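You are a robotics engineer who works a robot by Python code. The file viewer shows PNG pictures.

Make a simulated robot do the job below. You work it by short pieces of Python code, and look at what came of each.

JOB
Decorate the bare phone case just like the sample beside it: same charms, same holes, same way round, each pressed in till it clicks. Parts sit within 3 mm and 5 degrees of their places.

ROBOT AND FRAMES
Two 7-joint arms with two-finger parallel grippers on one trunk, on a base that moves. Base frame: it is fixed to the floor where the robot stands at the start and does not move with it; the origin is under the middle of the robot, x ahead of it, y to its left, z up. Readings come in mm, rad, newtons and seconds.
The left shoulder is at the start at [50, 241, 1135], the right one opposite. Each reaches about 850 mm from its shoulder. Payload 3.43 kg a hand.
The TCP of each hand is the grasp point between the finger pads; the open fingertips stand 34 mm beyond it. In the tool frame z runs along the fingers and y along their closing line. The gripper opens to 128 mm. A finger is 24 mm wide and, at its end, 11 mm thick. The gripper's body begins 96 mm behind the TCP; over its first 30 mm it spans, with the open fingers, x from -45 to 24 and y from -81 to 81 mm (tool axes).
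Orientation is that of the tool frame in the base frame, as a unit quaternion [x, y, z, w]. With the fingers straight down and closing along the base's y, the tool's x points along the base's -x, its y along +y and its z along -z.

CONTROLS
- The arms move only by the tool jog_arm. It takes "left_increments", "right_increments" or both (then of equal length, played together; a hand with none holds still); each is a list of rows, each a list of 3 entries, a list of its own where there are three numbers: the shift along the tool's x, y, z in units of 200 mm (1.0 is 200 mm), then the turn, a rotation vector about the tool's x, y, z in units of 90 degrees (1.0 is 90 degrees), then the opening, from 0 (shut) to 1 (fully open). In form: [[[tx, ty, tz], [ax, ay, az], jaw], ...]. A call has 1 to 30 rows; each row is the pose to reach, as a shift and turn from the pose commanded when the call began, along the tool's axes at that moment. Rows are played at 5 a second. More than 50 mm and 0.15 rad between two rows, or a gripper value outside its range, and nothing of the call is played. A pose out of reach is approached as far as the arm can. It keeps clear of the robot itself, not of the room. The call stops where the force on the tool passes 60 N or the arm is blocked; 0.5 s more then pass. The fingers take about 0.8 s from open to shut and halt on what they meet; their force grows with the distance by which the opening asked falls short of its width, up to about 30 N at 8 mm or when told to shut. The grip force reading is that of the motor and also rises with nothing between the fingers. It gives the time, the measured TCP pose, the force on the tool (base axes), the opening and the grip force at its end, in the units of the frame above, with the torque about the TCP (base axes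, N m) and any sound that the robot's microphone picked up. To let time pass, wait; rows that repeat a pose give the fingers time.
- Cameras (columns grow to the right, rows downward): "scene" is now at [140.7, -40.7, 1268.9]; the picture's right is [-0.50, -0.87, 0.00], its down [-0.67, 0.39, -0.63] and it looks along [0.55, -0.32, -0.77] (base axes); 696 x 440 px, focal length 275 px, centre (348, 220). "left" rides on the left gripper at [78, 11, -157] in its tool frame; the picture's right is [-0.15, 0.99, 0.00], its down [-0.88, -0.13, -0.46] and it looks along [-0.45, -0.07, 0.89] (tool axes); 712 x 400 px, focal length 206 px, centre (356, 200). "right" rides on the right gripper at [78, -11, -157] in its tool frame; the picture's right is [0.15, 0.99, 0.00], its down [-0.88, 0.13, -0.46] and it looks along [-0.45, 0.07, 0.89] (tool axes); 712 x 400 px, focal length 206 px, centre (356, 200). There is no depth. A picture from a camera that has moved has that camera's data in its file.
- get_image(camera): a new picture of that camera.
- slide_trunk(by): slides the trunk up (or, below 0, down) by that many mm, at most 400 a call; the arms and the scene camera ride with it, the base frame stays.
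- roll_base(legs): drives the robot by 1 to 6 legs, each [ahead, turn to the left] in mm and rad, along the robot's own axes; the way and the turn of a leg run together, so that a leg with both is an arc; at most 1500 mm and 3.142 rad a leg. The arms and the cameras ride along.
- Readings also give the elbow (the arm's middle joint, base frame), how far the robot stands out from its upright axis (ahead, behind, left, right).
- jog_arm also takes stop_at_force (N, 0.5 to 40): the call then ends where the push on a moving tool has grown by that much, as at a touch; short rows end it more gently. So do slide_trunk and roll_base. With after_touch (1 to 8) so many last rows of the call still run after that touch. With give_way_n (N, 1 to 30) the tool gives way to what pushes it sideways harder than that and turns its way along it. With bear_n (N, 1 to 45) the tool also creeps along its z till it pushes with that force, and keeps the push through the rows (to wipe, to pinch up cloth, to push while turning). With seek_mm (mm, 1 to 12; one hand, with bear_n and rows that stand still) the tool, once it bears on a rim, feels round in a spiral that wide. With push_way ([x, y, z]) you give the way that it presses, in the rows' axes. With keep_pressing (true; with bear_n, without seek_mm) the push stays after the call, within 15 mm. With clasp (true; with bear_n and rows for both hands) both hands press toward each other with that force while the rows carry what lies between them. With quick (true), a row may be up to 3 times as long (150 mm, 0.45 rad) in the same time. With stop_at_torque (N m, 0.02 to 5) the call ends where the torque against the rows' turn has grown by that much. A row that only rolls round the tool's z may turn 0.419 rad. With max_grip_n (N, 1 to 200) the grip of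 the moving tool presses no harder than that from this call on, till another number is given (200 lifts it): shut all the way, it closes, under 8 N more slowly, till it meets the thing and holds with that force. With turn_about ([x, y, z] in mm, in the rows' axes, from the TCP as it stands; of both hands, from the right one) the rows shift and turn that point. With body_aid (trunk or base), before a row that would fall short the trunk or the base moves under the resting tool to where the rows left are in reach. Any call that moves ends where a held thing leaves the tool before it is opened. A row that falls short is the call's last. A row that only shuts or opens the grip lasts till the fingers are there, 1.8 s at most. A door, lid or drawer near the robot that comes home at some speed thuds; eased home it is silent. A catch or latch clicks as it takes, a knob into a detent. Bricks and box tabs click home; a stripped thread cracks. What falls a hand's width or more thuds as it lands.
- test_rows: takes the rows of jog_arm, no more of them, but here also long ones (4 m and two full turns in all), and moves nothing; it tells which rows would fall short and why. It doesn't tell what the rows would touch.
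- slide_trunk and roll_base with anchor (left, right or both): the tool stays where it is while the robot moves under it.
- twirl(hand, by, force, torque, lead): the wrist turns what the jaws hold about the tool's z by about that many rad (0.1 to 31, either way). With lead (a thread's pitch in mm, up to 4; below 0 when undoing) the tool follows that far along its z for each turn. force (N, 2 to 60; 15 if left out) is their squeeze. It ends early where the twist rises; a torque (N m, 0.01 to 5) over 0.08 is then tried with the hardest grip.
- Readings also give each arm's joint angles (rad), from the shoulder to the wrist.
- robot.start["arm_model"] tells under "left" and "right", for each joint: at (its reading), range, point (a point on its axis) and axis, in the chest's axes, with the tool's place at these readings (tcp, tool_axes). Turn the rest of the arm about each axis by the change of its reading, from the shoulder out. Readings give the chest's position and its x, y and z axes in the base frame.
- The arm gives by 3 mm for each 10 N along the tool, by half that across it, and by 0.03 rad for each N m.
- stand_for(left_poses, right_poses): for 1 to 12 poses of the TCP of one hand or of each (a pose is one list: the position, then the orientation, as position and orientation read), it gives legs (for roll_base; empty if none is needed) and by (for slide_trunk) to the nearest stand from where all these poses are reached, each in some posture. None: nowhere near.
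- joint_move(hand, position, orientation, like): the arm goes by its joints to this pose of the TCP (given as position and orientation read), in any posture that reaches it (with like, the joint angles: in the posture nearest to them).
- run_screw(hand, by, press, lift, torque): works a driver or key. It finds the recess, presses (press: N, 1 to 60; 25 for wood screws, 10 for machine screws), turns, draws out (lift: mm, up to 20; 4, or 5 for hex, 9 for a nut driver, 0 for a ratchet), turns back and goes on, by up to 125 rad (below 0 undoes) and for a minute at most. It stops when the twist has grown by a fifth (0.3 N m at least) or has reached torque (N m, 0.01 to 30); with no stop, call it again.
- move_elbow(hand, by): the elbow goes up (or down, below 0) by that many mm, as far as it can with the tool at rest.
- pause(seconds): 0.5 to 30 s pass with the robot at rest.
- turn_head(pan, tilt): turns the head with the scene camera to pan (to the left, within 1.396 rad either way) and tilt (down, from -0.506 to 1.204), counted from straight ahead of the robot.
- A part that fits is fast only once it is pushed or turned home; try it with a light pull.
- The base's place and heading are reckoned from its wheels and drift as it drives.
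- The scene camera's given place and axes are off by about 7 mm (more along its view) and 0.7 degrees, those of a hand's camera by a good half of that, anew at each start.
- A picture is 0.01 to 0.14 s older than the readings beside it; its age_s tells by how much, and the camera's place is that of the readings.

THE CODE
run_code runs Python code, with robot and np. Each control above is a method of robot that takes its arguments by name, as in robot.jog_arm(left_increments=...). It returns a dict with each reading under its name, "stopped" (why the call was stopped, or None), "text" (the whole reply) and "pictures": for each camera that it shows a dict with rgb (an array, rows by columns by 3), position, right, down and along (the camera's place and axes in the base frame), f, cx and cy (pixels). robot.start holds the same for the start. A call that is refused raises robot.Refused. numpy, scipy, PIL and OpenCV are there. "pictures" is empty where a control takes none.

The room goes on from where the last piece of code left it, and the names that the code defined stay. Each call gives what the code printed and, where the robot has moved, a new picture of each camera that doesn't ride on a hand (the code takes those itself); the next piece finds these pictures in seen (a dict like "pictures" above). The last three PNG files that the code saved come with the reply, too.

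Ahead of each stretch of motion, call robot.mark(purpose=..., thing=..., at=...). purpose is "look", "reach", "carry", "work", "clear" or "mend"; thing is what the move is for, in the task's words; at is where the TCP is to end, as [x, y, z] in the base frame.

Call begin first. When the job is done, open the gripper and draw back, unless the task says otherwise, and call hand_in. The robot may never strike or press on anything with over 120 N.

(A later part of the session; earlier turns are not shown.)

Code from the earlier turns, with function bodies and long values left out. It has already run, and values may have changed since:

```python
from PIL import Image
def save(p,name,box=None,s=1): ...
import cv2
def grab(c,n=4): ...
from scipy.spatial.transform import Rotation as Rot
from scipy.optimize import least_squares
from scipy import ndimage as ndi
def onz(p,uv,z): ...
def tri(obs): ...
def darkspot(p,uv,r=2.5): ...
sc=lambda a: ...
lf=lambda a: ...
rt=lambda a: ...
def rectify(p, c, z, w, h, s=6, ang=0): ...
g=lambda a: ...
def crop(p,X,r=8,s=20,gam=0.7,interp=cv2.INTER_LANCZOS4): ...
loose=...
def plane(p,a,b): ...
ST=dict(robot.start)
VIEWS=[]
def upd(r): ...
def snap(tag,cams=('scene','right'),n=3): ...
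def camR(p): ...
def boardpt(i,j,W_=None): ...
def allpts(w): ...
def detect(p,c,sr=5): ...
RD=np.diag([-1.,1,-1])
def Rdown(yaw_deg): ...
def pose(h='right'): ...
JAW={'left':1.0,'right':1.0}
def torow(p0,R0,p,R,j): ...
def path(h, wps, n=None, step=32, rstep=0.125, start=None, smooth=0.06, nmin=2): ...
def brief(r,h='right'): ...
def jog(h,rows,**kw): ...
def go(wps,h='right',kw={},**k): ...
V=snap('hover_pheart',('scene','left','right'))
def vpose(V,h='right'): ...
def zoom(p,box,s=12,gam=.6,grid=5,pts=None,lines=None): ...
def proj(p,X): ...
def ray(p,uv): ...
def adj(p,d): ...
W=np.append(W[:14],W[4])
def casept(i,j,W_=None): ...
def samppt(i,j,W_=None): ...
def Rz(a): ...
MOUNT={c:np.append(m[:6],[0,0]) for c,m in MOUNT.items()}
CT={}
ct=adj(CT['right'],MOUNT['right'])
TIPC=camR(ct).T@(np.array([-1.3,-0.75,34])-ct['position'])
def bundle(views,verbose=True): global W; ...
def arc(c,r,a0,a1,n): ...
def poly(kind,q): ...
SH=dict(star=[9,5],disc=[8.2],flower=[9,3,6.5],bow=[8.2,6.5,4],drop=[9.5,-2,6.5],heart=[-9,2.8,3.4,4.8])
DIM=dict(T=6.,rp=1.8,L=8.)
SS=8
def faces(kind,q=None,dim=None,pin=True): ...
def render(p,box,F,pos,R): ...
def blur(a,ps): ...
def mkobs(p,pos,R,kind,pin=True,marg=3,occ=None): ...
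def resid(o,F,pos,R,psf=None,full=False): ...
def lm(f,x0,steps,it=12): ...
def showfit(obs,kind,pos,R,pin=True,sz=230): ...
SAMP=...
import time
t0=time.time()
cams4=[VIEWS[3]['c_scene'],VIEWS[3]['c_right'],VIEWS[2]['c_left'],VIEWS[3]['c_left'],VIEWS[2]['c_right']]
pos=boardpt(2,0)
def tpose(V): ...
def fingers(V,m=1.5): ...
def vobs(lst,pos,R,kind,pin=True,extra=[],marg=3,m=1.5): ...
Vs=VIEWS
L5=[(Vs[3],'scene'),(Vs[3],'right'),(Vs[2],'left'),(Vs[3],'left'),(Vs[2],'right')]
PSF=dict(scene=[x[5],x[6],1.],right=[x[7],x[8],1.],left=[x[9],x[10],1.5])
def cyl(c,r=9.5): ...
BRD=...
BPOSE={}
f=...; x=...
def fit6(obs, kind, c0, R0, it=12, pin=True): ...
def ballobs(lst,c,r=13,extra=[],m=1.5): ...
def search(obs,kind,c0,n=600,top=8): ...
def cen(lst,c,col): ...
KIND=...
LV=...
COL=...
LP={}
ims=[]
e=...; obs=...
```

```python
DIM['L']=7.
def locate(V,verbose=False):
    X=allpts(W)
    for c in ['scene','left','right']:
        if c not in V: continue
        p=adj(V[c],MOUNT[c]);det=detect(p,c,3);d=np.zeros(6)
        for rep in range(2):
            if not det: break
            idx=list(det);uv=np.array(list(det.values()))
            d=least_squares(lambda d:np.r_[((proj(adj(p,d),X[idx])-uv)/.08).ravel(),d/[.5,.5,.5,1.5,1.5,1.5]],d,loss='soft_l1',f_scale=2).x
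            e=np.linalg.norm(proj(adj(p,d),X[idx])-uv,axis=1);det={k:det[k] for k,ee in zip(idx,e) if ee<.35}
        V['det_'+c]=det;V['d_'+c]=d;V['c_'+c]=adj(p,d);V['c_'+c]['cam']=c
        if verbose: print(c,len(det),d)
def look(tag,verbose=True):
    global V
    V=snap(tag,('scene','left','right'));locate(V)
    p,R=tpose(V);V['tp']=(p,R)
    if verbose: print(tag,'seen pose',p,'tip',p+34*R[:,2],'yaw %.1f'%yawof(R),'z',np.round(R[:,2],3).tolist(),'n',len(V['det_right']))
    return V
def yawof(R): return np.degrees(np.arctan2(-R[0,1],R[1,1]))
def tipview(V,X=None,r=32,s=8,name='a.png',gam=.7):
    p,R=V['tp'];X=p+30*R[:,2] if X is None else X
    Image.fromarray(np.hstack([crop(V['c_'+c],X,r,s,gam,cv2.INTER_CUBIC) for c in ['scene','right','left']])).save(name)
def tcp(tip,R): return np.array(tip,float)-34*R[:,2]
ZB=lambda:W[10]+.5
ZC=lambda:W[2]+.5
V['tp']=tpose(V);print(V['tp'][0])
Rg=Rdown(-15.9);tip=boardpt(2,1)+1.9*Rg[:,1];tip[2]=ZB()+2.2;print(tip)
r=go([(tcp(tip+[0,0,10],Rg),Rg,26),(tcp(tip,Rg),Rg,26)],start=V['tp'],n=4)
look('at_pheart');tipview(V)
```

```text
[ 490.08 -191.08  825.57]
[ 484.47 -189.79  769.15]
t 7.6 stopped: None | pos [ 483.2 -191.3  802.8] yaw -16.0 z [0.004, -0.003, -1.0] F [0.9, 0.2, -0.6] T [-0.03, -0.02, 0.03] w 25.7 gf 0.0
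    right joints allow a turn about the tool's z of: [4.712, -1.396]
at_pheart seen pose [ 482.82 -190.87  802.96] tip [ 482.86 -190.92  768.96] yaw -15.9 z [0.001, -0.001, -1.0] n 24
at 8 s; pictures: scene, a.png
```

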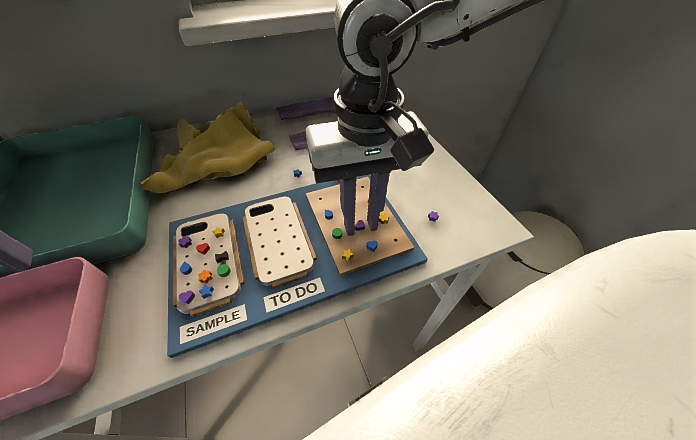

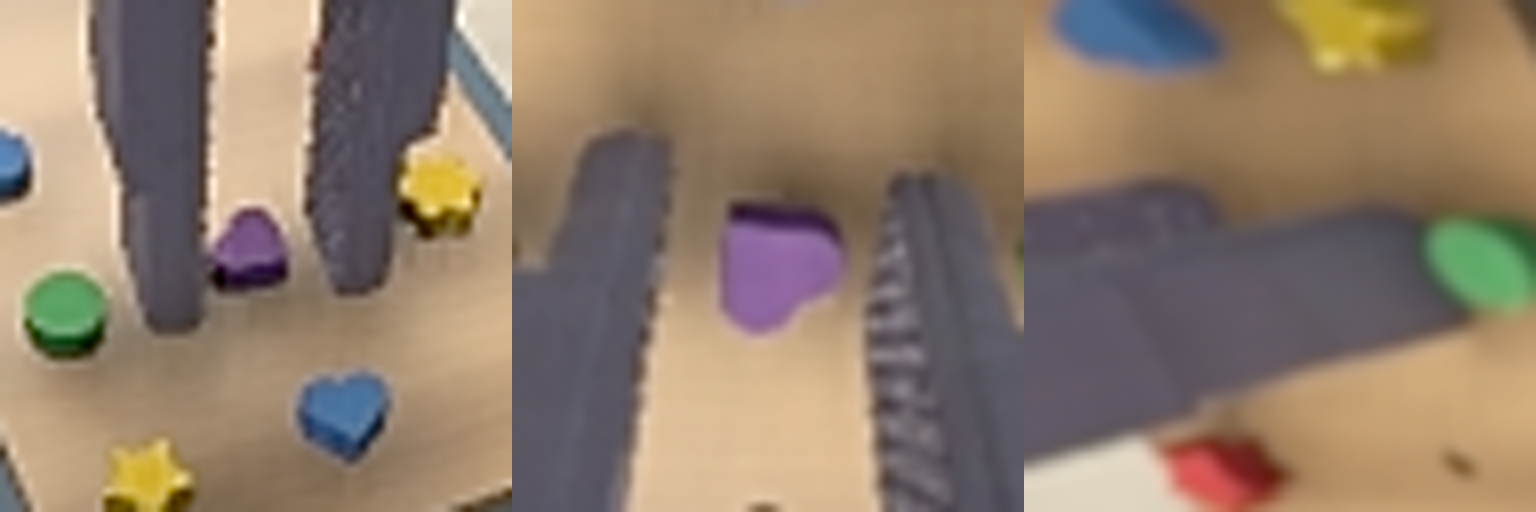

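```python
CMD={'right':(np.array([483.2,-191.2,803.3]),Rdown(-16.0)),'left':(np.array([545.5,235.3,910.2]),Rdown(0))}
def jog(h,rows,**kw):
    r=upd(robot.jog_arm(**{h+'_increments':rows},**kw));JAW[h]=rows[-1][2];brief(r,h)
    p0,R0=CMD[h]
    if r['stopped'] or 'bear_n' in kw or 'give_way_n' in kw: CMD[h]=pose(h)
    else: CMD[h]=(p0+R0@np.array(rows[-1][0])*200,R0@Rot.from_rotvec(np.array(rows[-1][1])*np.pi/2).as_matrix())
    print('    read-cmd',pose(h)[0]-CMD[h][0],Rot.from_matrix(pose(h)[1]@CMD[h][1].T).as_rotvec()*1e3)
    return r
def brief(r,h='right'):
    p,R=pose(h)
    print('t',r.get('t'),'stopped:',r['stopped'],'| pos',p,'yaw %.1f'%yawof(R),'F',r.get(h+'_contact_force'),'T',r.get(h+'_torque'),'w',r.get(h+'_gripper_width'),'gf',r.get(h+'_gripper_force'))
    for l in r['text'].split('\n'):
        if not l.startswith(('t:','left_','right_','trunk travel','robot x','stands out','chest','head pan','right joints allow','left joints allow')) or 'mean' in l and l.startswith(h): print('   ',l)
def go(wps,h='right',kw={},**k):
    k.setdefault('start',CMD[h]);return jog(h,path(h,wps,**k),**kw)
def nudge(d,w=None,n=2,h='right',dyaw=0,**kw):
    p,R=CMD[h];j=JAW[h] if w is None else w/128
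    return jog(h,[torow(p,R,p+np.array(d,float)*(i+1)/n,Rz(np.radians(dyaw*(i+1)/n))@R,j) for i in range(n)],**kw)
def inhand(n,c0,R0,cams=('scene','right'),show='b.png',pin=True,free=True):
    # c0,R0: guess of head centre and axes in the tool frame
    p,R=V['tp'];k=KIND[n];c=p+R@c0;Rc=R@R0
    for rep in range(2):
        obs=vobs([(V,cc) for cc in cams],c-Rc[:,2]*DIM['T']/2,Rc,k,pin,marg=2,m=0.3)
        if free: c,Rc,e=fit6(obs,k,c,Rc,10,pin)
        else:
            F=faces(k,pin=pin);un=lambda x:(c+Rc@[x[0],x[1],0],Rc@Rz(x[2]))
            x,e=lm(lambda x:np.concatenate([resid(o,F,un(x)[0]-Rc[:,2]*DIM['T']/2,un(x)[1]) for o in obs]),[0,0,0],[.2,.2,.03]);c,Rc=un(x)
    if show: Image.fromarray(showfit(obs,k,c-Rc[:,2]*DIM['T']/2,Rc,pin)).save(show)
    print(n,'world c',c,'heading %.1f'%np.degrees(np.arctan2(Rc[1,0],Rc[0,0])),'axis',Rc[:,2],'| tool c',R.T@(c-p),'axis',R.T@Rc[:,2],'e %.1f'%e)
    return R.T@(c-p),R.T@Rc
r=nudge([1.3,1.0,0],w=0,n=2)
look('grip_pheart');p,R=V['tp']
G=inhand('pheart',R.T@(boardpt(2,1)+[0,0,4.5]-p),R.T@Rz(np.radians(30.3)),pin=False);tipview(V)
```

```text
t 8.6 stopped: None | pos [ 484.4 -190.1  803.7] yaw -16.0 F [-1.3, -0.1, -0.4] T [0.01, -0.02, 0.0] w 13.8 gf 30.1
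    read-cmd [-0.1  0.1  0.4] [-0.56 -3.96  0.27]
grip_pheart seen pose [ 484.01 -190.4   802.94] tip [ 484.05 -190.42  768.94] yaw -15.9 z [0.001, -0.001, -1.0] n 24
pheart world c [ 484.02 -192.31  772.78] heading 33.7 axis [ 0.03 -0.01  1.  ] | tool c [-0.5  -1.82 30.17] axis [-0.03 -0.   -1.  ] e 5.6
at 9 s; pictures: scene, b.png, a.png
```

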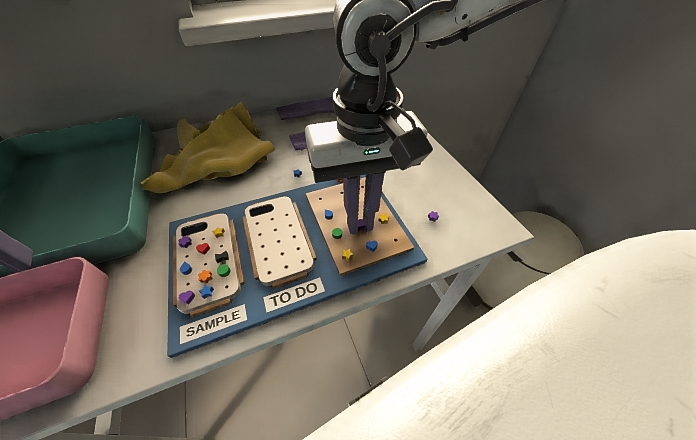

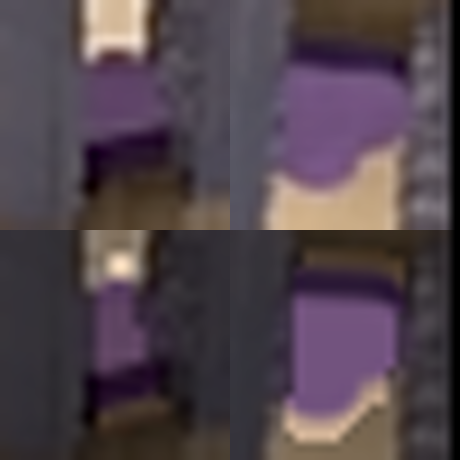

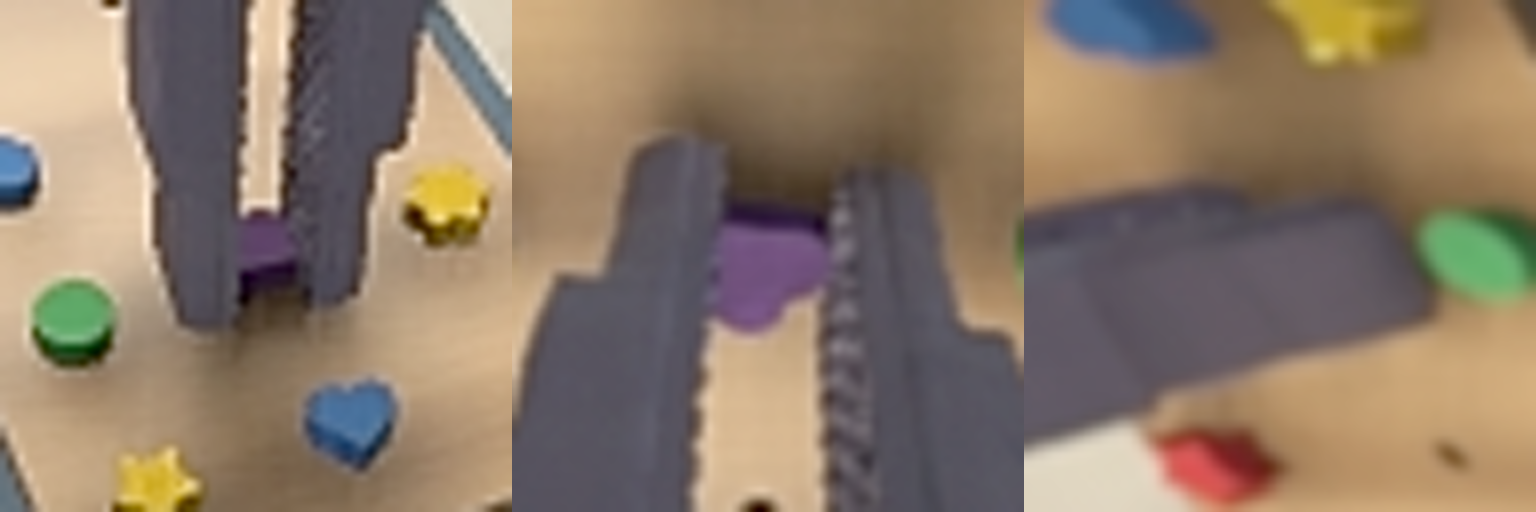

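```python
def placepose(G,i,j,h,yaw):
    # hand upright; h = height of the head's underside over the case
    R=Rdown(yaw);c=casept(i,j);c[2]=ZC()+4+h
    return c-R@G[0],R
p0,R0=CMD['right']
pt,Rt=placepose(G,4,0,11,W[3]-47.5)
robot.mark(purpose='carry',thing='purple heart charm',at=(pt-[0,0,11]).tolist())
r=go([(p0+[0,0,28],R0),(pt+[0,0,16],Rt),(pt,Rt)])
look('over_pheart');G=inhand('pheart',*G);tipview(V);print(casept(4,0))
```

```text
t 10.3 stopped: None | pos [ 482.1 -100.5  831.9] yaw -39.8 F [1.0, 0.7, -0.5] T [0.03, -0.02, 0.02] w 13.8 gf 30.4
    right hand out of reach, approached as far as the arm can: row 6 (row 6: joint 1, 2 at its end (1 is at the shoulder); short by 26.0 mm and 0.105 rad)
    read-cmd [  2.57 -63.72  15.46] [ -0.22  -8.97 282.78]
over_pheart seen pose [481.53 -99.9  831.72] tip [481.84 -99.9  797.72] yaw -39.8 z [0.009, 0.0, -1.0] n 19
pheart world c [ 481.6  -101.59  801.12] heading 2.6 axis [0.03 0.05 1.  ] | tool c [-0.91 -1.43 30.6 ] axis [ 0.    0.06 -1.  ] e 9.3
[478.3  -38.21 770.78]
at 10 s; pictures: scene, b.png, a.png
```

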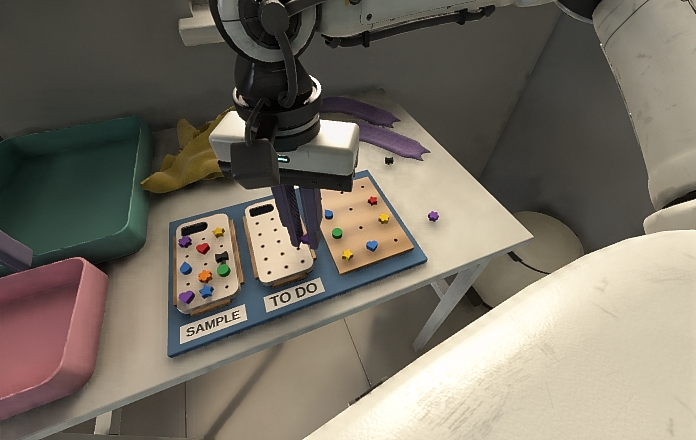

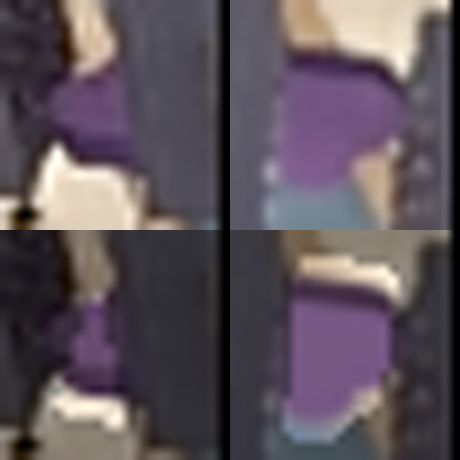

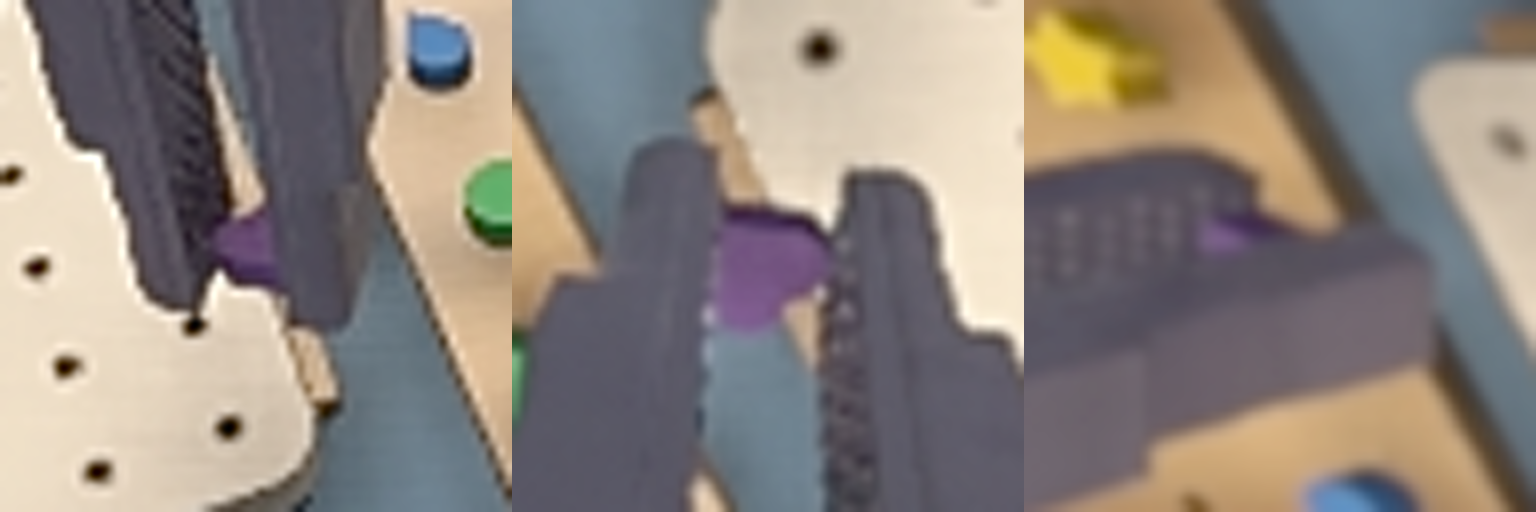

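```python
print(r['text'])
AM=robot.start['arm_model']
def fk(q,h='right',chest=None):
    m=AM[h];R=np.eye(3);t=np.zeros(3);pts=[]
    for i in range(7):
        P_=np.array(m['point'][i]);a=np.array(m['axis'][i]);a=a/np.linalg.norm(a);pts.append(R@P_+t)
        Ri=cv2.Rodrigues(a*(q[i]-m['at'][i]))[0];t=t+R@(P_-Ri@P_);R=R@Ri
    c=np.array(ST['chest position']) if chest is None else chest
    return c+R@np.array(m['tcp'])+t,R@np.array(m['tool_axes']).T,c+np.array(pts)
RNG=np.array(AM['right']['range'])
def iks(p,R,h='right',n=60,chest=None):
    out=[];rs=np.random.RandomState(0)
    for k in range(n):
        q0=rs.uniform(RNG[:,0],RNG[:,1])
        def f(q):
            a,B,_=fk(q,h,chest);return np.r_[a-p,(B-R).ravel()*200]
        s=least_squares(f,q0,bounds=(RNG[:,0],RNG[:,1]),max_nfev=40)
        if s.cost<.5: out.append((s.x,fk(s.x,h,chest)[2][3],np.minimum(s.x-RNG[:,0],RNG[:,1]-s.x).min()))
    return sorted(out,key=lambda a:-a[2])
print(fk(ST['right_joint angles']))
for q,e,mg in iks(pt,Rt): print(q,e,'%.2f'%mg)
CMD['right']=pose()
print(robot.test_rows(right_increments=path('right',[(pt,Rt)]))['text'])
```

```text
t: 10.3
left_position: [545.8, 235.3, 910.3]
left_orientation: [0.001, 1.0, 0.0, 0.0]
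left_contact_force: [0.0, -0.2, 0.4]
left_torque: [0.02, 0.0, 0.03]
left_gripper_width: 128.0
left_gripper_force: 0.1
left_joint angles: [1.941, 0.866, -1.492, 1.801, 1.897, -1.859, 0.993]
left_elbow: [373.4, 463.4, 1056.5]
right_position: [482.1, -100.5, 831.9]
right_orientation: [0.34, 0.94, 0.002, 0.004]
right_contact_force: [1.0, 0.7, -0.5]
right_torque: [0.03, -0.02, 0.02]
right_gripper_width: 13.8
right_gripper_force: 30.4
right_joint angles: [-1.159, 2.562, 1.438, 2.051, -1.23, 1.501, -1.014]
right_elbow: [424.0, -397.9, 1083.8]
right hand out of reach, approached as far as the arm can: row 6 (row 6: joint 1, 2 at its end (1 is at the shoulder); short by 26.0 mm and 0.105 rad)
right joints allow a turn about the tool's z of: [4.014, -1.92]
trunk travel left (down, up): [-147.0, 254.0]
robot x, y, heading: [123.5, 0.7, -0.004]
stands out: [470.0, 280.0, 528.0, 455.0]
chest position: [122.2, 0.8, 974.9]
chest axes: [[1.0, -0.0015, 0.0], [0.0015, 1.0, 0.0], [0.0, 0.0, 1.0]]
head pan, tilt: [-0.522, 0.885]
(array([481.72, -99.27, 830.59]), array([[-0.77,  0.64,  0.01],
       [ 0.64,  0.77, -0.  ],
       [-0.01,  0.  , -1.  ]]), array([[ 172.2 , -176.  ,  974.9 ],
       [ 172.2 , -240.4 ,  974.9 ],
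       [ 243.48, -291.25, 1006.07],
       [ 420.88, -393.5 , 1080.68],
       [ 452.48, -300.67, 1080.79],
       [ 479.83,  -98.99, 1066.58],
       [ 480.25,  -99.05, 1011.58]]))
[ 1.95  0.37 -1.7   1.94 -1.24  1.45 -0.63] [ 448.46 -334.41 1081.23] 0.55
[ 2.28  0.27 -2.05  1.94  2.17 -1.15  2.35] [ 408.68 -306.33 1165.15] 0.52
[ 1.95  0.37 -1.71  1.94  1.91 -1.45  2.51] [ 447.92 -334.21 1082.82] 0.50
[ 1.88  0.38 -1.63  1.94 -1.29  1.52 -0.61] [ 454.2  -336.15 1063.06] 0.49
[ 1.87  0.38 -1.63  1.94 -1.29  1.52 -0.61] [ 454.69 -336.25 1061.38] 0.48
[ 1.81  0.38 -1.56  1.94  1.81 -1.58  2.55] [ 459.32 -336.62 1043.94] 0.42
[ 1.79  0.38 -1.54  1.94 -1.34  1.6  -0.59] [ 460.39 -336.52 1039.51] 0.41
[ 1.79  0.38 -1.54  1.94  1.8  -1.6   2.55] [ 460.47 -336.52 1039.13] 0.41
[ 1.76  0.38 -1.51  1.94 -1.36  1.63 -0.59] [ 462.35 -336.13 1030.7 ] 0.38
[ 1.75  0.38 -1.5   1.94 -1.36  1.63 -0.59] [ 462.53 -336.08 1029.86] 0.37
[ 1.74  0.38 -1.49  1.94 -1.37  1.65 -0.58] [ 463.49 -335.74 1025.14] 0.36
[ 1.73  0.38 -1.48  1.94 -1.38  1.65 -0.58] [ 463.82 -335.6  1023.49] 0.35
[ 1.69  0.37 -1.44  1.94 -1.4   1.69 -0.57] [ 465.62 -334.57 1013.65] 0.32
[ 2.51  0.12 -2.29  1.94 -0.68  0.94 -1.01] [ 366.03 -261.55 1216.67] 0.28
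[ 1.63  0.36 -1.38  1.94 -1.44  1.75 -0.57] [ 468.16 -332.01  996.84] 0.26
[ 1.62  0.36 -1.37  1.94 -1.44  1.76 -0.56] [ 468.41 -331.64  994.88] 0.25
[ 1.61  0.36 -1.35  1.94 -1.45  1.77 -0.56] [ 469.04 -330.58  989.6 ] 0.23
[ 2.57  0.06 -2.36  1.94 -0.56  0.89 -1.1 ] [ 351.29 -243.87 1228.63] 0.21
[ 1.58  0.35 -1.32  1.94  1.67 -1.8   2.58] [ 469.79 -329.    982.46] 0.21
[ 1.58  0.35 -1.32  1.94 -1.47  1.8  -0.56] [ 469.9  -328.7   981.25] 0.20
[ 1.54  0.34 -1.28  1.94 -1.49  1.84 -0.56] [ 470.69 -326.16  971.45] 0.17
[ 2.65 -0.02 -2.44  1.94  2.74 -0.84  1.91] [ 332.92 -220.44 1239.93] 0.13
[ 1.49  0.33 -1.23  1.94  1.62 -1.89  2.59] [ 471.37 -322.15  958.19] 0.12
[ 1.47  0.32 -1.21  1.94  1.6  -1.91  2.59] [ 471.51 -320.34  952.86] 0.10
[ 1.43  0.3  -1.17  1.94  1.58 -1.95  2.59] [ 471.56 -315.92  941.07] 0.06
[ 1.41  0.3  -1.15  1.94 -1.58  1.97 -0.55] [ 471.46 -313.67  935.61] 0.04
[ 1.41  0.3  -1.15  1.94  1.56 -1.97  2.59] [ 471.44 -313.53  935.25] 0.03
[ 2.76 -0.17 -2.56  1.94 -0.1   0.79 -1.49] [ 301.05 -176.21 1250.12] 0.01
right hand would fall short: row 1, 2, 3, 4 (row 1: joint 1, 2 at its end (1 is at the shoulder); short by 12.0 mm and 0.052 rad; another posture of the arm reaches the last pose; with body_aid the robot looks for a place from which the rows are in reach)
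at 10 s; pictures: scene
```

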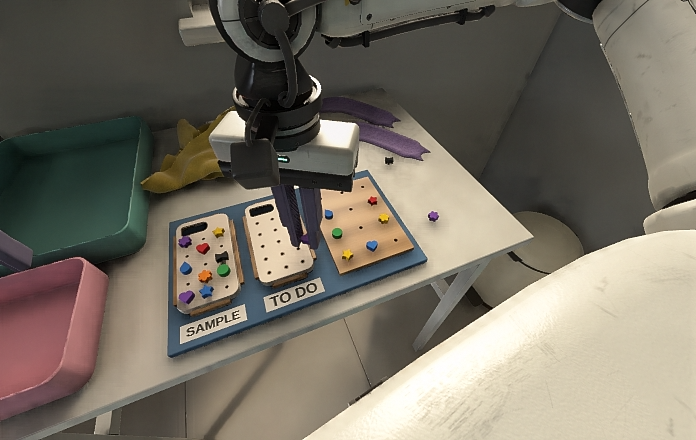

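```python
def tilted(n,th,flip=False):
    # hand comes from the side n (horizontal unit), th degrees off the vertical, camera on top
    n=np.array([n[0],n[1],0.]);n/=np.linalg.norm(n);t=np.radians(th)
    z=-n*np.sin(t)-np.array([0,0,1.])*np.cos(t);x=-n*np.cos(t)+np.array([0,0,1.])*np.sin(t)
    if flip: x=-x
    return np.stack([x,np.cross(z,x),z],1)
from scipy.optimize import minimize
def margin(p,R,head,bx=123,cz=975,q0=None):
    Q=Rz(-head);p=Q@(p-[bx,0,0]);R=Q@R;best=None
    for q7 in(-1.5,1.5):
        q=np.array([-.7,2.3,.85,2.,-1.,1.2,q7]) if q0 is None else np.r_[q0[:6],q7]
        def f(q):
            a,B,_=fk(q,'right',np.array([0,0,cz]));m=np.minimum(q-RNG[:,0],RNG[:,1]-q);return np.r_[a-p,(B-R).ravel()*200,3*np.exp(-m*5)]
        s=least_squares(f,q,max_nfev=60);m=np.minimum(s.x-RNG[:,0],RNG[:,1]-s.x)
        if best is None or s.cost<best[0]: best=(s.cost,m.min(),m.argmin()+1,np.linalg.norm(s.fun[:3]),s.x)
    return best
T_={'h40':(pt,Rt),'h00':(tcp(casept(0,0),RD),Rdown(-8)),'pfl':(tcp([447,-312,757],RD),Rdown(-20)),'bow':(tcp([605,-335,757],RD),Rdown(-30)),'bstar':(tcp([662,-160,757],RD),Rdown(-90))}
R=tilted([.95,-.3],45);T_['ofl']=(tcp([602,-220,762],R),R)
R=tilted([-.8,.5],60);T_['rh']=(tcp([650,-247,758],R),R)
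R=tilted([-.99,.14],45,True);T_['ofl_put']=(tcp(casept(3,1),R),R)
R=tilted([-.6,-.8],45,True);T_['ofl_put2']=(tcp(casept(3,1),R),R)
for hd in [.2,.3,.4,.5]:
    print(hd,[(k,)+tuple(np.round(margin(*v,hd)[1:4],2).tolist()) for k,v in T_.items()])
print('other',[(k,)+tuple(np.round(margin(*v,0,160,q0=np.array([1.95,.37,-1.7,1.94,-1.24,1.45,-.6]))[1:4],2).tolist()) for k,v in T_.items()])
```

```text
0.2 [('h40', 0.01, 2.0, 0.16), ('h00', 0.01, 2.0, 0.14), ('pfl', 0.08, 4.0, 0.07), ('bow', 0.58, 2.0, 0.0), ('bstar', 0.14, 2.0, 0.05), ('ofl', -0.06, 1.0, 0.56), ('rh', 0.14, 4.0, 0.06), ('ofl_put', -0.28, 2.0, 3.66), ('ofl_put2', -0.21, 4.0, 1.25)]
0.3 [('h40', 0.11, 2.0, 0.05), ('h00', 0.13, 2.0, 0.05), ('pfl', 0.02, 4.0, 0.13), ('bow', 0.61, 4.0, 0.0), ('bstar', 0.27, 2.0, 0.01), ('ofl', 0.06, 1.0, 0.15), ('rh', 0.06, 4.0, 0.12), ('ofl_put', -0.24, 2.0, 2.86), ('ofl_put2', -0.28, 4.0, 2.47)]
0.4 [('h40', 0.21, 4.0, 0.02), ('h00', 0.25, 2.0, 0.01), ('pfl', -0.02, 4.0, 0.2), ('bow', 0.54, 4.0, 0.0), ('bstar', 0.42, 2.0, 0.0), ('ofl', 0.2, 1.0, 0.04), ('rh', -0.02, 4.0, 0.2), ('ofl_put', -0.22, 2.0, 2.48), ('ofl_put2', -0.34, 4.0, 4.33)]
0.5 [('h40', 0.12, 4.0, 0.05), ('h00', 0.36, 4.0, 0.0), ('pfl', -0.05, 4.0, 0.27), ('bow', 0.49, 4.0, 0.0), ('bstar', 0.58, 2.0, 0.0), ('ofl', 0.28, 6.0, 0.01), ('rh', -0.1, 4.0, 0.42), ('ofl_put', -0.25, 4.0, 2.67), ('ofl_put2', -0.38, 4.0, 6.48)]
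other [('h40', 0.45, 4.0, 0.0), ('h00', 0.65, 6.0, 0.0), ('pfl', 0.09, 4.0, 0.06), ('bow', 0.49, 6.0, 0.0), ('bstar', 0.59, 6.0, 0.0), ('ofl', 0.07, 6.0, 0.1), ('rh', 0.2, 4.0, 0.03), ('ofl_put', -0.0, 4.0, 0.16), ('ofl_put2', -0.17, 4.0, 0.87)]
at 10 s; pictures: none, as the robot has not moved
```

```python
def ik(p,R,q0,chest=None,h='right'):
    def f(q):
        a,B,_=fk(q,h,chest);m=np.minimum(q-RNG[:,0],RNG[:,1]-q);return np.r_[a-p,(B-R).ravel()*200,3*np.exp(-m*5),(q-q0)*.3]
    return least_squares(f,q0).x
ch=np.array([159.,0,975]);qa=np.array(ST['right_joint angles']);qb=np.array([1.95,.37,-1.7,1.94,-1.24,1.45,-.6])
for a,b in [((519,-100,885),(479,-37,885)),((480,-200,885),(479,-37,885)),((450,-280,885),(479,-37,885)),((440,-340,885),(479,-37,885)),((440,-380,885),(479,-37,885)),((440,-340,885),(450,-250,885))]:
    q1=ik(np.array(a),Rdown(-45),qa,ch);q2=ik(np.array(b),Rdown(-56),qb,ch);a=np.array(a,float);b=np.array(b,float)
    tr=[fk(q1+(q2-q1)*t,'right',ch) for t in np.linspace(0,1,21)]
    X=np.array([t[0] for t in tr]);s=np.clip((X-a)@(b-a)/((b-a)@(b-a)),0,1);dev=np.linalg.norm(X-a-s[:,None]*(b-a),axis=1)
    E=np.array([t[2][3] for t in tr])
    print(a,b,'dev %.0f'%dev.max(),X[dev.argmax()],'zmin %.0f'%X[:,2].min(),'elbow-cab %.0f'%np.linalg.norm(E[:,:2]-[85,-585],axis=1).min(),E[:,2].min())
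print(tri([(Vs[0]['c_right'],(286,51)),(Vs[0]['c_left'],(219,52)),(Vs[3]['c_left'],(140,22))]))
Image.fromarray(np.vstack([np.hstack([Vs[1]['right']['rgb'],Vs[2]['right']['rgb']]),np.hstack([Vs[3]['right']['rgb'],V['right']['rgb']])])).save('a.png')
```

```text
[ 519. -100.  885.] [479. -37. 885.] dev 260 [ 539.19 -354.54  936.08] zmin 885 elbow-cab 135 927.4672836107532
[ 480. -200.  885.] [479. -37. 885.] dev 105 [ 499.23 -299.69  910.41] zmin 885 elbow-cab 140 918.6796516417276
[ 450. -280.  885.] [479. -37. 885.] dev 41 [ 495.89 -150.73  912.99] zmin 885 elbow-cab 137 923.4352820632355
[ 440. -340.  885.] [479. -37. 885.] dev 38 [ 496.11 -198.46  891.19] zmin 876 elbow-cab 115 946.5430242941825
[ 440. -380.  885.] [479. -37. 885.] dev 46 [ 501.58 -235.45  876.01] zmin 867 elbow-cab 100 955.0897359332666
[ 440. -340.  885.] [ 450. -250.  885.] dev 19 [ 442.63 -288.83  865.79] zmin 866 elbow-cab 98 982.4336303388004
(array([  74.04, -589.58,   -5.93]), [array([-0.15, -0.75]), array([0.95, 0.06]), array([-0.64,  0.77])])
at 10 s; pictures: a.png
```

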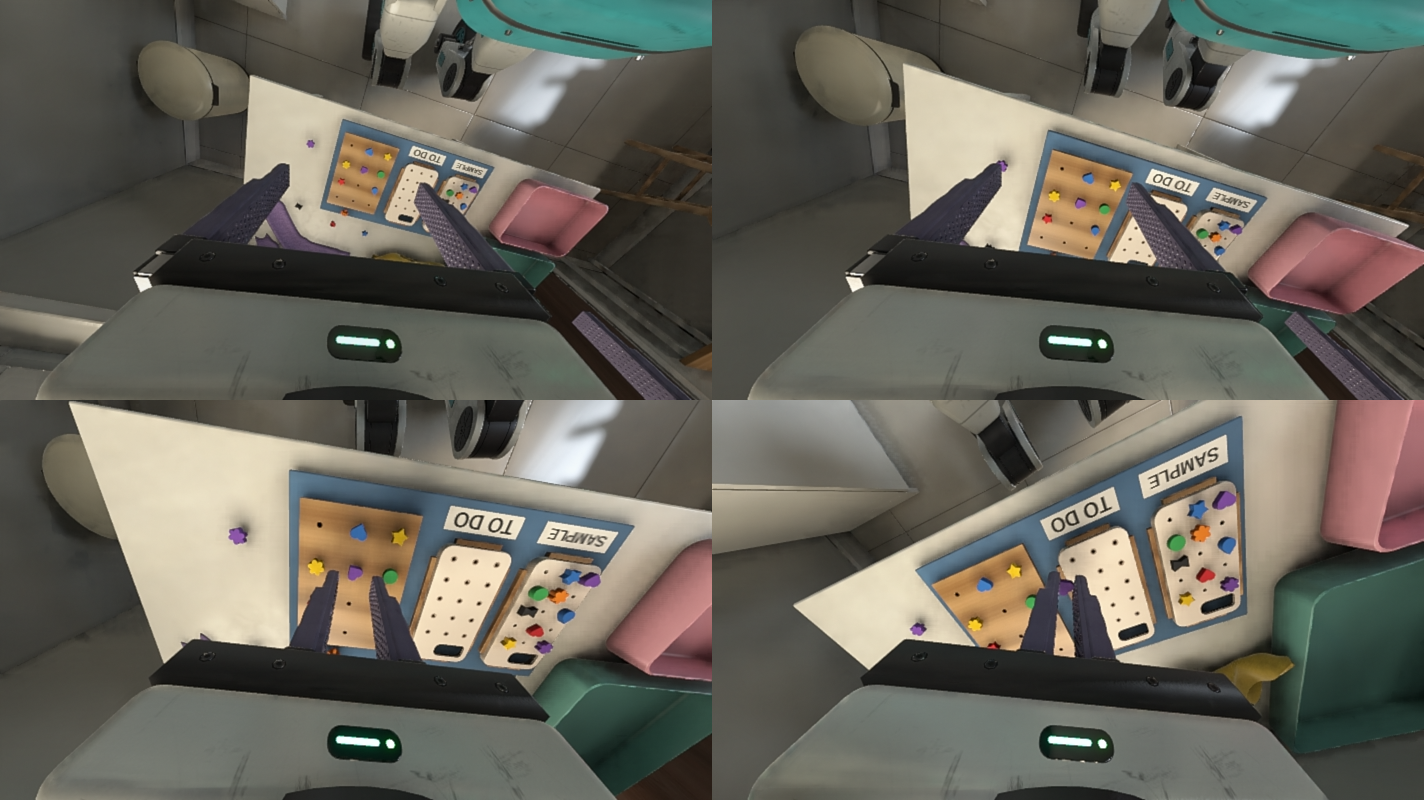

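```python
robot.mark(purpose='mend',thing='purple heart charm (arm posture at its joint limit)',at=[479,-37,880])
r=upd(robot.roll_base(legs=[[35,0]]));brief(r);print(r['robot x, y, heading'])
CMD={h:pose(h) for h in['left','right']}
rows=path('right',[((480,-190,880),Rdown(-45))]);t=robot.test_rows(right_increments=rows)['text'];print(t)
if t.startswith('every'):
    jog('right',rows)
    q2=ik(np.array([479,-37,880.]),Rt,qb);print(q2)
    try:
        r=upd(robot.joint_move(hand='right',position=[479,-37,880],orientation=Rot.from_matrix(Rt).as_quat().tolist(),like=q2.tolist()));print(r['text'])
        CMD['right']=(np.array([479,-37,880.]),Rt)
    except robot.Refused as e: print('refused',e)
look('switched');locate(V,True);tipview(V)
```

```text
t 11.3 stopped: None | pos [ 516.5 -100.6  832.2] yaw -39.8 F [-0.7, -0.9, 0.5] T [-0.06, 0.02, -0.05] w 13.8 gf 29.9
[155.3, 1.3, -0.005]
every row is in reach
t 12.8 stopped: None | pos [ 479.  -188.8  880.6] yaw -44.7 F [-0.2, -0.3, 0.7] T [0.02, -0.01, -0.04] w 13.8 gf 30.2
    read-cmd [-1.   1.2  0.6] [1.53 3.7  5.82]
[ 2.22  0.37 -1.75  1.98 -0.98  1.41 -0.65]
refused it found no way there; nothing moved
switched seen pose [ 478.77 -187.91  880.6 ] tip [ 478.64 -187.8   846.61] yaw -44.7 z [-0.004, 0.003, -1.0] n 24
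scene 25 [-0.15 -0.21  0.06 -0.29 -0.31 -0.16]
left 22 [-0.29  0.07 -0.84 -1.56  0.68 -0.1 ]
right 24 [ 0.97  0.47 -0.55  1.47  1.    0.79]
at 13 s; pictures: scene, a.png
```

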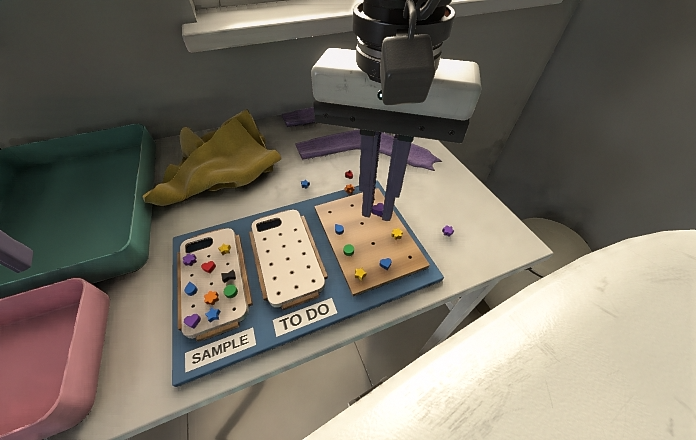

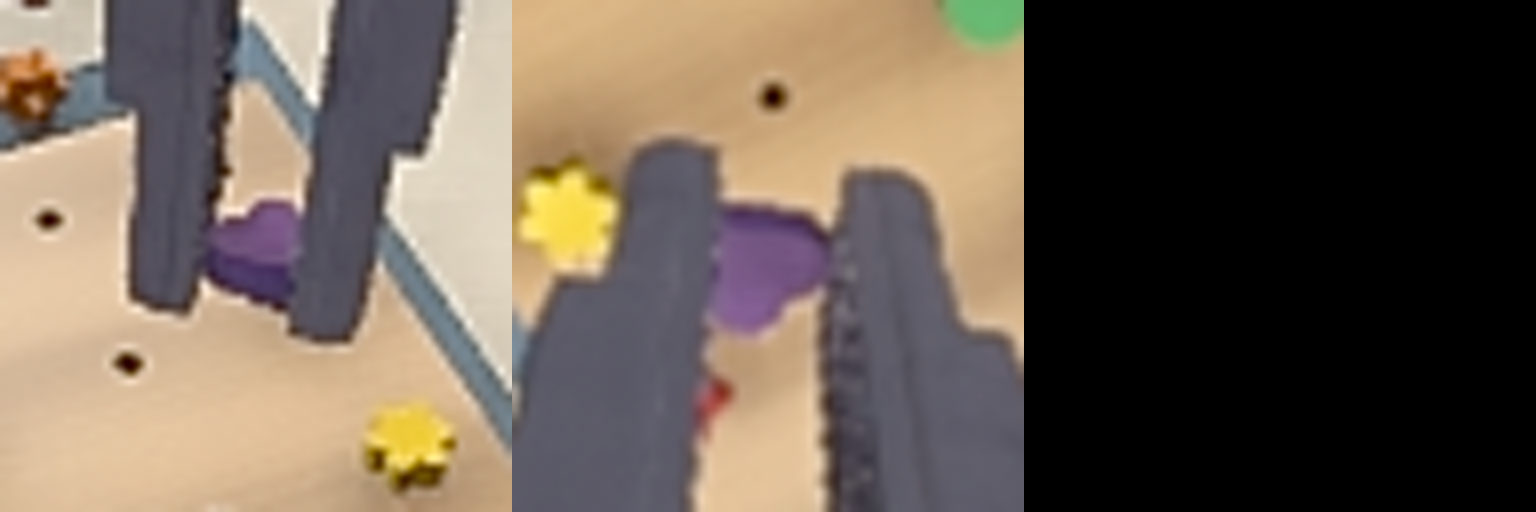

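```python
q1=np.array(ST['right_joint angles']);print(q1)
Image.fromarray(crop(V['c_scene'],V['tp'][0]+31*V['tp'][1][:,2],14,24,.6)).save('b.png')
for g_ in [(500,-50,860),(520,-80,870),(520,-110,880),(510,-150,880)]:
    g_=np.array(g_,float);q2=ik(g_,Rt,qb)
    X=np.array([fk(q1+(q2-q1)*t)[0] for t in np.linspace(0,1,21)]);print(g_,q2,X.min(0),X.max(0))
    try:
        robot.mark(purpose='mend',thing='purple heart charm (arm posture at its joint limit)',at=g_.tolist())
        r=upd(robot.joint_move(hand='right',position=g_.tolist(),orientation=Rot.from_matrix(Rt).as_quat().tolist(),like=q2.tolist()));print(r['text'])
        CMD['right']=(g_,Rt);look('switched2');tipview(V);break
    except robot.Refused as e: print('refused',e)
```

```text
[-0.83  2.26  1.28  2.2  -1.03  1.54 -1.11]
[500. -50. 860.] [ 2.17  0.4  -1.79  1.98 -1.05  1.4  -0.7 ] [ 480.39 -310.83  860.  ] [527.68 -33.96 902.95]
refused it found no way there; nothing moved
[520. -80. 870.] [ 2.2   0.48 -1.83  1.95 -1.03  1.43 -0.81] [ 480.39 -315.64  870.  ] [529.   -62.61 903.81]
refused it found no way there; nothing moved
[ 520. -110.  880.] [ 2.25  0.57 -1.86  1.99 -1.02  1.46 -0.87] [ 480.39 -316.96  880.  ] [521.77 -91.08 904.72]
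refused it found no way there; nothing moved
[ 510. -150.  880.] [ 2.28  0.71 -1.89  2.07 -1.03  1.48 -0.92] [ 480.39 -318.7   878.41] [ 510.   -129.39  903.75]
refused it found no way there; nothing moved
at 13 s; pictures: scene, b.png
```

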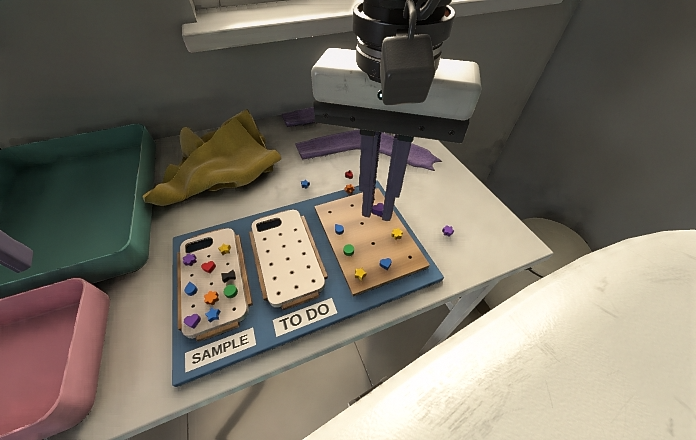

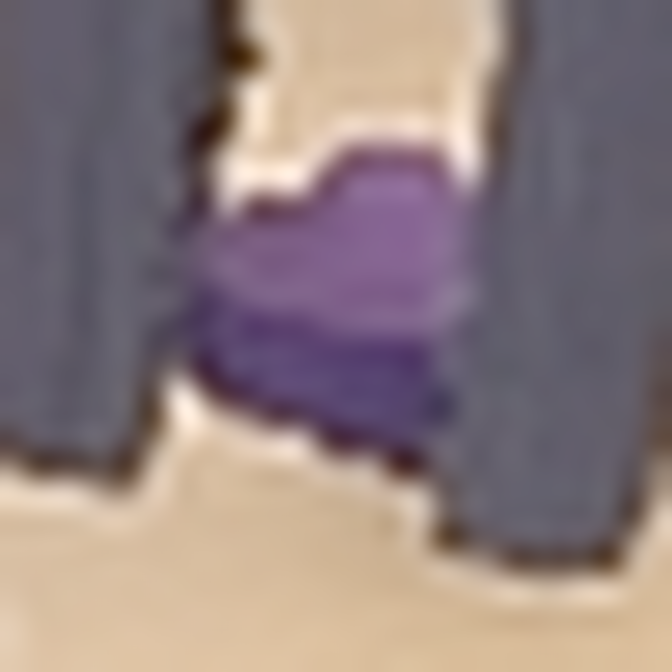

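```python
g_=np.array([500,-50,870.]);q2=ik(g_,Rt,qb)
for t in np.linspace(0,1,11):
    a,B,J=fk(q1+(q2-q1)*t);print(a,'tilt %.0f yaw %.0f'%(np.degrees(np.arccos(-B[2,2])),yawof(B)),J[3],J[5])
print(robot.test_rows(right_increments=path('right',[(pt,Rt)]))['text'])
def pl(p,R): return list(map(float,p))+Rot.from_matrix(R).as_quat().tolist()
for ks in [['h40'],['h40','h00','pfl','bow','bstar']]:
    print(robot.stand_for(right_poses=[pl(*T_[k]) for k in ks])['text'])
```

```text
[ 480.39 -187.55  880.2 ] tilt 0 yaw -45 [ 369.5  -467.12 1114.08] [ 480.97 -187.88 1116.2 ]
[ 497.7  -253.05  898.59] tilt 5 yaw -62 [ 301.22 -503.93 1111.86] [ 482.68 -265.2  1133.8 ]
[ 501.06 -297.17  904.94] tilt 13 yaw -77 [ 248.01 -531.26 1078.34] [ 472.36 -339.37 1135.36]
[ 503.94 -310.53  899.19] tilt 23 yaw -88 [ 223.01 -547.22 1025.02] [ 464.83 -393.76 1116.54]
[ 513.09 -290.38  891.1 ] tilt 34 yaw -92 [ 232.14 -550.58  968.62] [ 473.26 -415.6  1087.14]
[ 524.29 -241.48  890.73] tilt 43 yaw -89 [ 272.27 -540.97  926.81] [ 498.79 -399.1  1064.52]
[ 527.19 -175.37  899.33] tilt 47 yaw -81 [ 331.93 -518.98  913.36] [ 529.07 -346.88 1061.43]
[ 515.69 -108.08  907.75] tilt 44 yaw -71 [ 394.47 -486.02  934.57] [ 546.79 -269.48 1077.09]
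[496.01 -56.52 904.21] tilt 35 yaw -61 [ 442.58 -444.19  987.78] [ 542.33 -182.87 1098.08]
[485.3  -34.66 886.57] tilt 19 yaw -55 [ 462.67 -395.91 1062.54] [ 521.16 -104.68 1109.08]
code22:4: RuntimeWarning: invalid value encountered in arccos
  a,B,J=fk(q1+(q2-q1)*t);print(a,'tilt %.0f yaw %.0f'%(np.degrees(np.arccos(-B[2,2])),yawof(B)),J[3],J[5])
[500. -50. 870.] tilt nan yaw -56 [ 447.96 -343.68 1143.65] [ 500.1   -49.97 1106.  ]
right hand would fall short: row 5, 6, 7 (row 5: joint 1, 2 at its end (1 is at the shoulder); short by 30.0 mm and 0.035 rad; another posture of the arm reaches the last pose; with body_aid the robot looks for a place from which the rows are in reach)
legs: []
by: 0.0
legs: []
by: 0.0
at 13 s; pictures: scene
```

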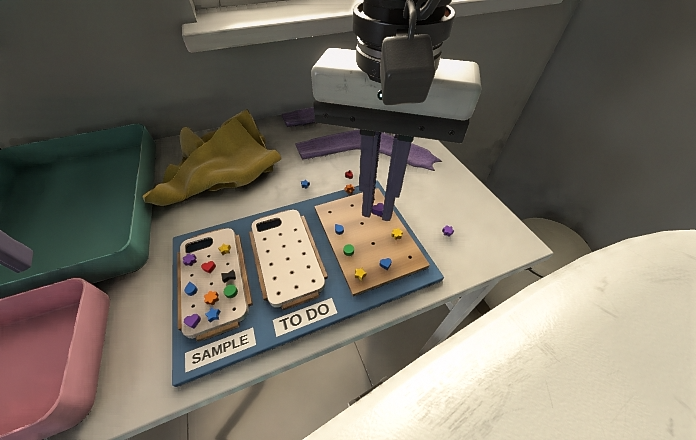

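```python
def ikj1(p,R,q0,j1):
    def f(q):
        a,B,_=fk(np.r_[j1,q]);return np.r_[a-p,(B-R).ravel()*200]
    s=least_squares(f,q0[1:]);return np.r_[j1,s.x],s.cost
def pathq(q1,q2):
    tr=[fk(q1+(q2-q1)*t) for t in np.linspace(0,1,21)];X=np.array([t[0] for t in tr]);a,b=X[0],X[-1]
    s=np.clip((X-a)@(b-a)/((b-a)@(b-a)+1e-6),0,1);dev=np.linalg.norm(X-a-s[:,None]*(b-a),axis=1);E=np.array([t[2][3] for t in tr])
    return max(np.degrees(np.arccos(min(1,-t[1][2,2]))) for t in tr),dev.max(),X[:,2].min(),np.linalg.norm(E[:,:2]-[75,-588],axis=1).min(),E[:,2].min()
C=[]
for g_ in [(500,-50,860),(520,-110,860),(490,-150,860),(480,-190,860)]:
    for j1 in [1.5,1.65,1.8,2.0,2.4,2.6]:
        q2,c=ikj1(np.array(g_,float),Rt,qb,j1);m=np.minimum(q2-RNG[:,0],RNG[:,1]-q2).min()
        if c<.1 and m>0.02: v=pathq(q1,q2);C.append((v,g_,q2));print(g_,q2,np.array(v))
```

```text
(500, -50, 860) [ 1.65  0.37 -1.24  1.98 -1.36  1.86 -0.52] [ 34.09 154.93 840.72 155.39 871.72]
(500, -50, 860) [ 1.8   0.41 -1.4   1.98 -1.27  1.72 -0.56] [ 37.07 145.49 855.08 154.63 887.04]
(500, -50, 860) [ 2.    0.42 -1.61  1.98 -1.16  1.55 -0.62] [ 41.54 135.73 860.   153.54 903.33]
(500, -50, 860) [ 2.4   0.33 -2.03  1.98 -0.86  1.21 -0.84] [ 53.36 113.55 860.   151.79 917.44]
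(500, -50, 860) [ 2.6   0.2  -2.24  1.98 -0.63  1.05 -1.03] [ 60.87 110.73 860.   151.62 918.43]
(520, -110, 860) [ 1.65  0.57 -1.25  2.02 -1.34  1.87 -0.67] [ 28.43 158.81 841.35 154.9  893.73]
(520, -110, 860) [ 1.8   0.6  -1.41  2.02 -1.27  1.74 -0.71] [ 31.19 151.33 851.27 153.41 908.98]
(520, -110, 860) [ 2.    0.61 -1.64  2.02 -1.18  1.58 -0.77] [ 35.36 140.99 860.   151.03 921.74]
(520, -110, 860) [ 2.4   0.51 -2.09  2.02 -0.93  1.27 -0.95] [ 46.54 119.36 859.61 149.3  933.7 ]
(520, -110, 860) [ 2.6   0.37 -2.33  2.02 -0.72  1.09 -1.12] [ 54.46 105.78 854.31 149.35 930.45]
(490, -150, 860) [ 1.65  0.73 -1.21  2.17 -1.28  1.87 -0.66] [ 23.96 150.19 847.63 152.15 912.6 ]
(490, -150, 860) [ 1.8   0.76 -1.38  2.17 -1.23  1.76 -0.7 ] [ 26.26 144.9  854.49 150.09 925.7 ]
(490, -150, 860) [ 2.    0.77 -1.6   2.17 -1.16  1.62 -0.76] [ 29.79 137.58 860.   147.63 938.22]
(490, -150, 860) [ 2.4   0.69 -2.04  2.17 -0.99  1.34 -0.91] [ 38.91 121.32 860.   144.13 948.87]
(490, -150, 860) [ 2.6   0.59 -2.27  2.17 -0.86  1.18 -1.03] [ 45.46 109.88 857.23 144.89 948.11]
(480, -190, 860) [ 1.5   0.83 -1.02  2.24 -1.29  1.99 -0.71] [ 18.17 155.31 845.14 152.42 914.44]
(480, -190, 860) [ 1.65  0.88 -1.19  2.24 -1.25  1.88 -0.74] [ 19.74 150.64 849.96 149.8  930.37]
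(480, -190, 860) [ 1.8   0.91 -1.36  2.24 -1.21  1.78 -0.78] [ 21.57 146.66 854.13 146.83 942.31]
(480, -190, 860) [ 2.    0.92 -1.58  2.24 -1.16  1.67 -0.83] [ 24.61 142.18 858.96 143.02 952.71]
(480, -190, 860) [ 2.4   0.86 -2.03  2.24 -1.04  1.43 -0.95] [ 32.35 129.3  858.89 139.06 962.42]
(480, -190, 860) [ 2.6   0.77 -2.26  2.24 -0.94  1.29 -1.04] [ 37.95 119.19 856.99 138.88 961.67]
at 13 s; pictures: none, as the robot has not moved
```

```python
for g_,j1 in [((520,-110,870),1.8),((490,-150,875),1.8),((480,-190,880),1.8),((470,-260,880),1.8),((500,-50,880),None)]:
    g_=np.array(g_,float);kw={}
    if j1: 
        q2,c=ikj1(g_,Rt,qb,j1);kw=dict(like=q2.tolist());print(g_,q2,np.array(pathq(q1,q2)))
    try:
        robot.mark(purpose='mend',thing='purple heart charm (arm posture at its joint limit)',at=g_.tolist())
        r=upd(robot.joint_move(hand='right',position=g_.tolist(),orientation=Rot.from_matrix(Rt).as_quat().tolist(),**kw));print(r['text'])
        CMD['right']=(g_,Rt);look('switched2');tipview(V);break
    except robot.Refused as e: print('refused',e)
```

```text
[ 520. -110.  870.] [ 1.8   0.6  -1.38  2.   -1.26  1.77 -0.71] [ 31.33 152.28 856.25 153.37 908.52]
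refused it found no way there; nothing moved
[ 490. -150.  875.] [ 1.8   0.74 -1.33  2.15 -1.2   1.8  -0.7 ] [ 26.62 145.85 862.88 150.22 924.96]
refused it found no way there; nothing moved
[ 480. -190.  880.] [ 1.8   0.89 -1.29  2.21 -1.17  1.84 -0.77] [ 22.16 145.69 866.75 147.01 940.95]
refused it found no way there; nothing moved
[ 470. -260.  880.] [ 1.8   1.14 -1.27  2.25 -1.16  1.89 -0.97] [ 14.54  91.09 868.26 137.39 966.25]
refused it found no way there; nothing moved
refused it found no way there; nothing moved
at 13 s; pictures: scene
```

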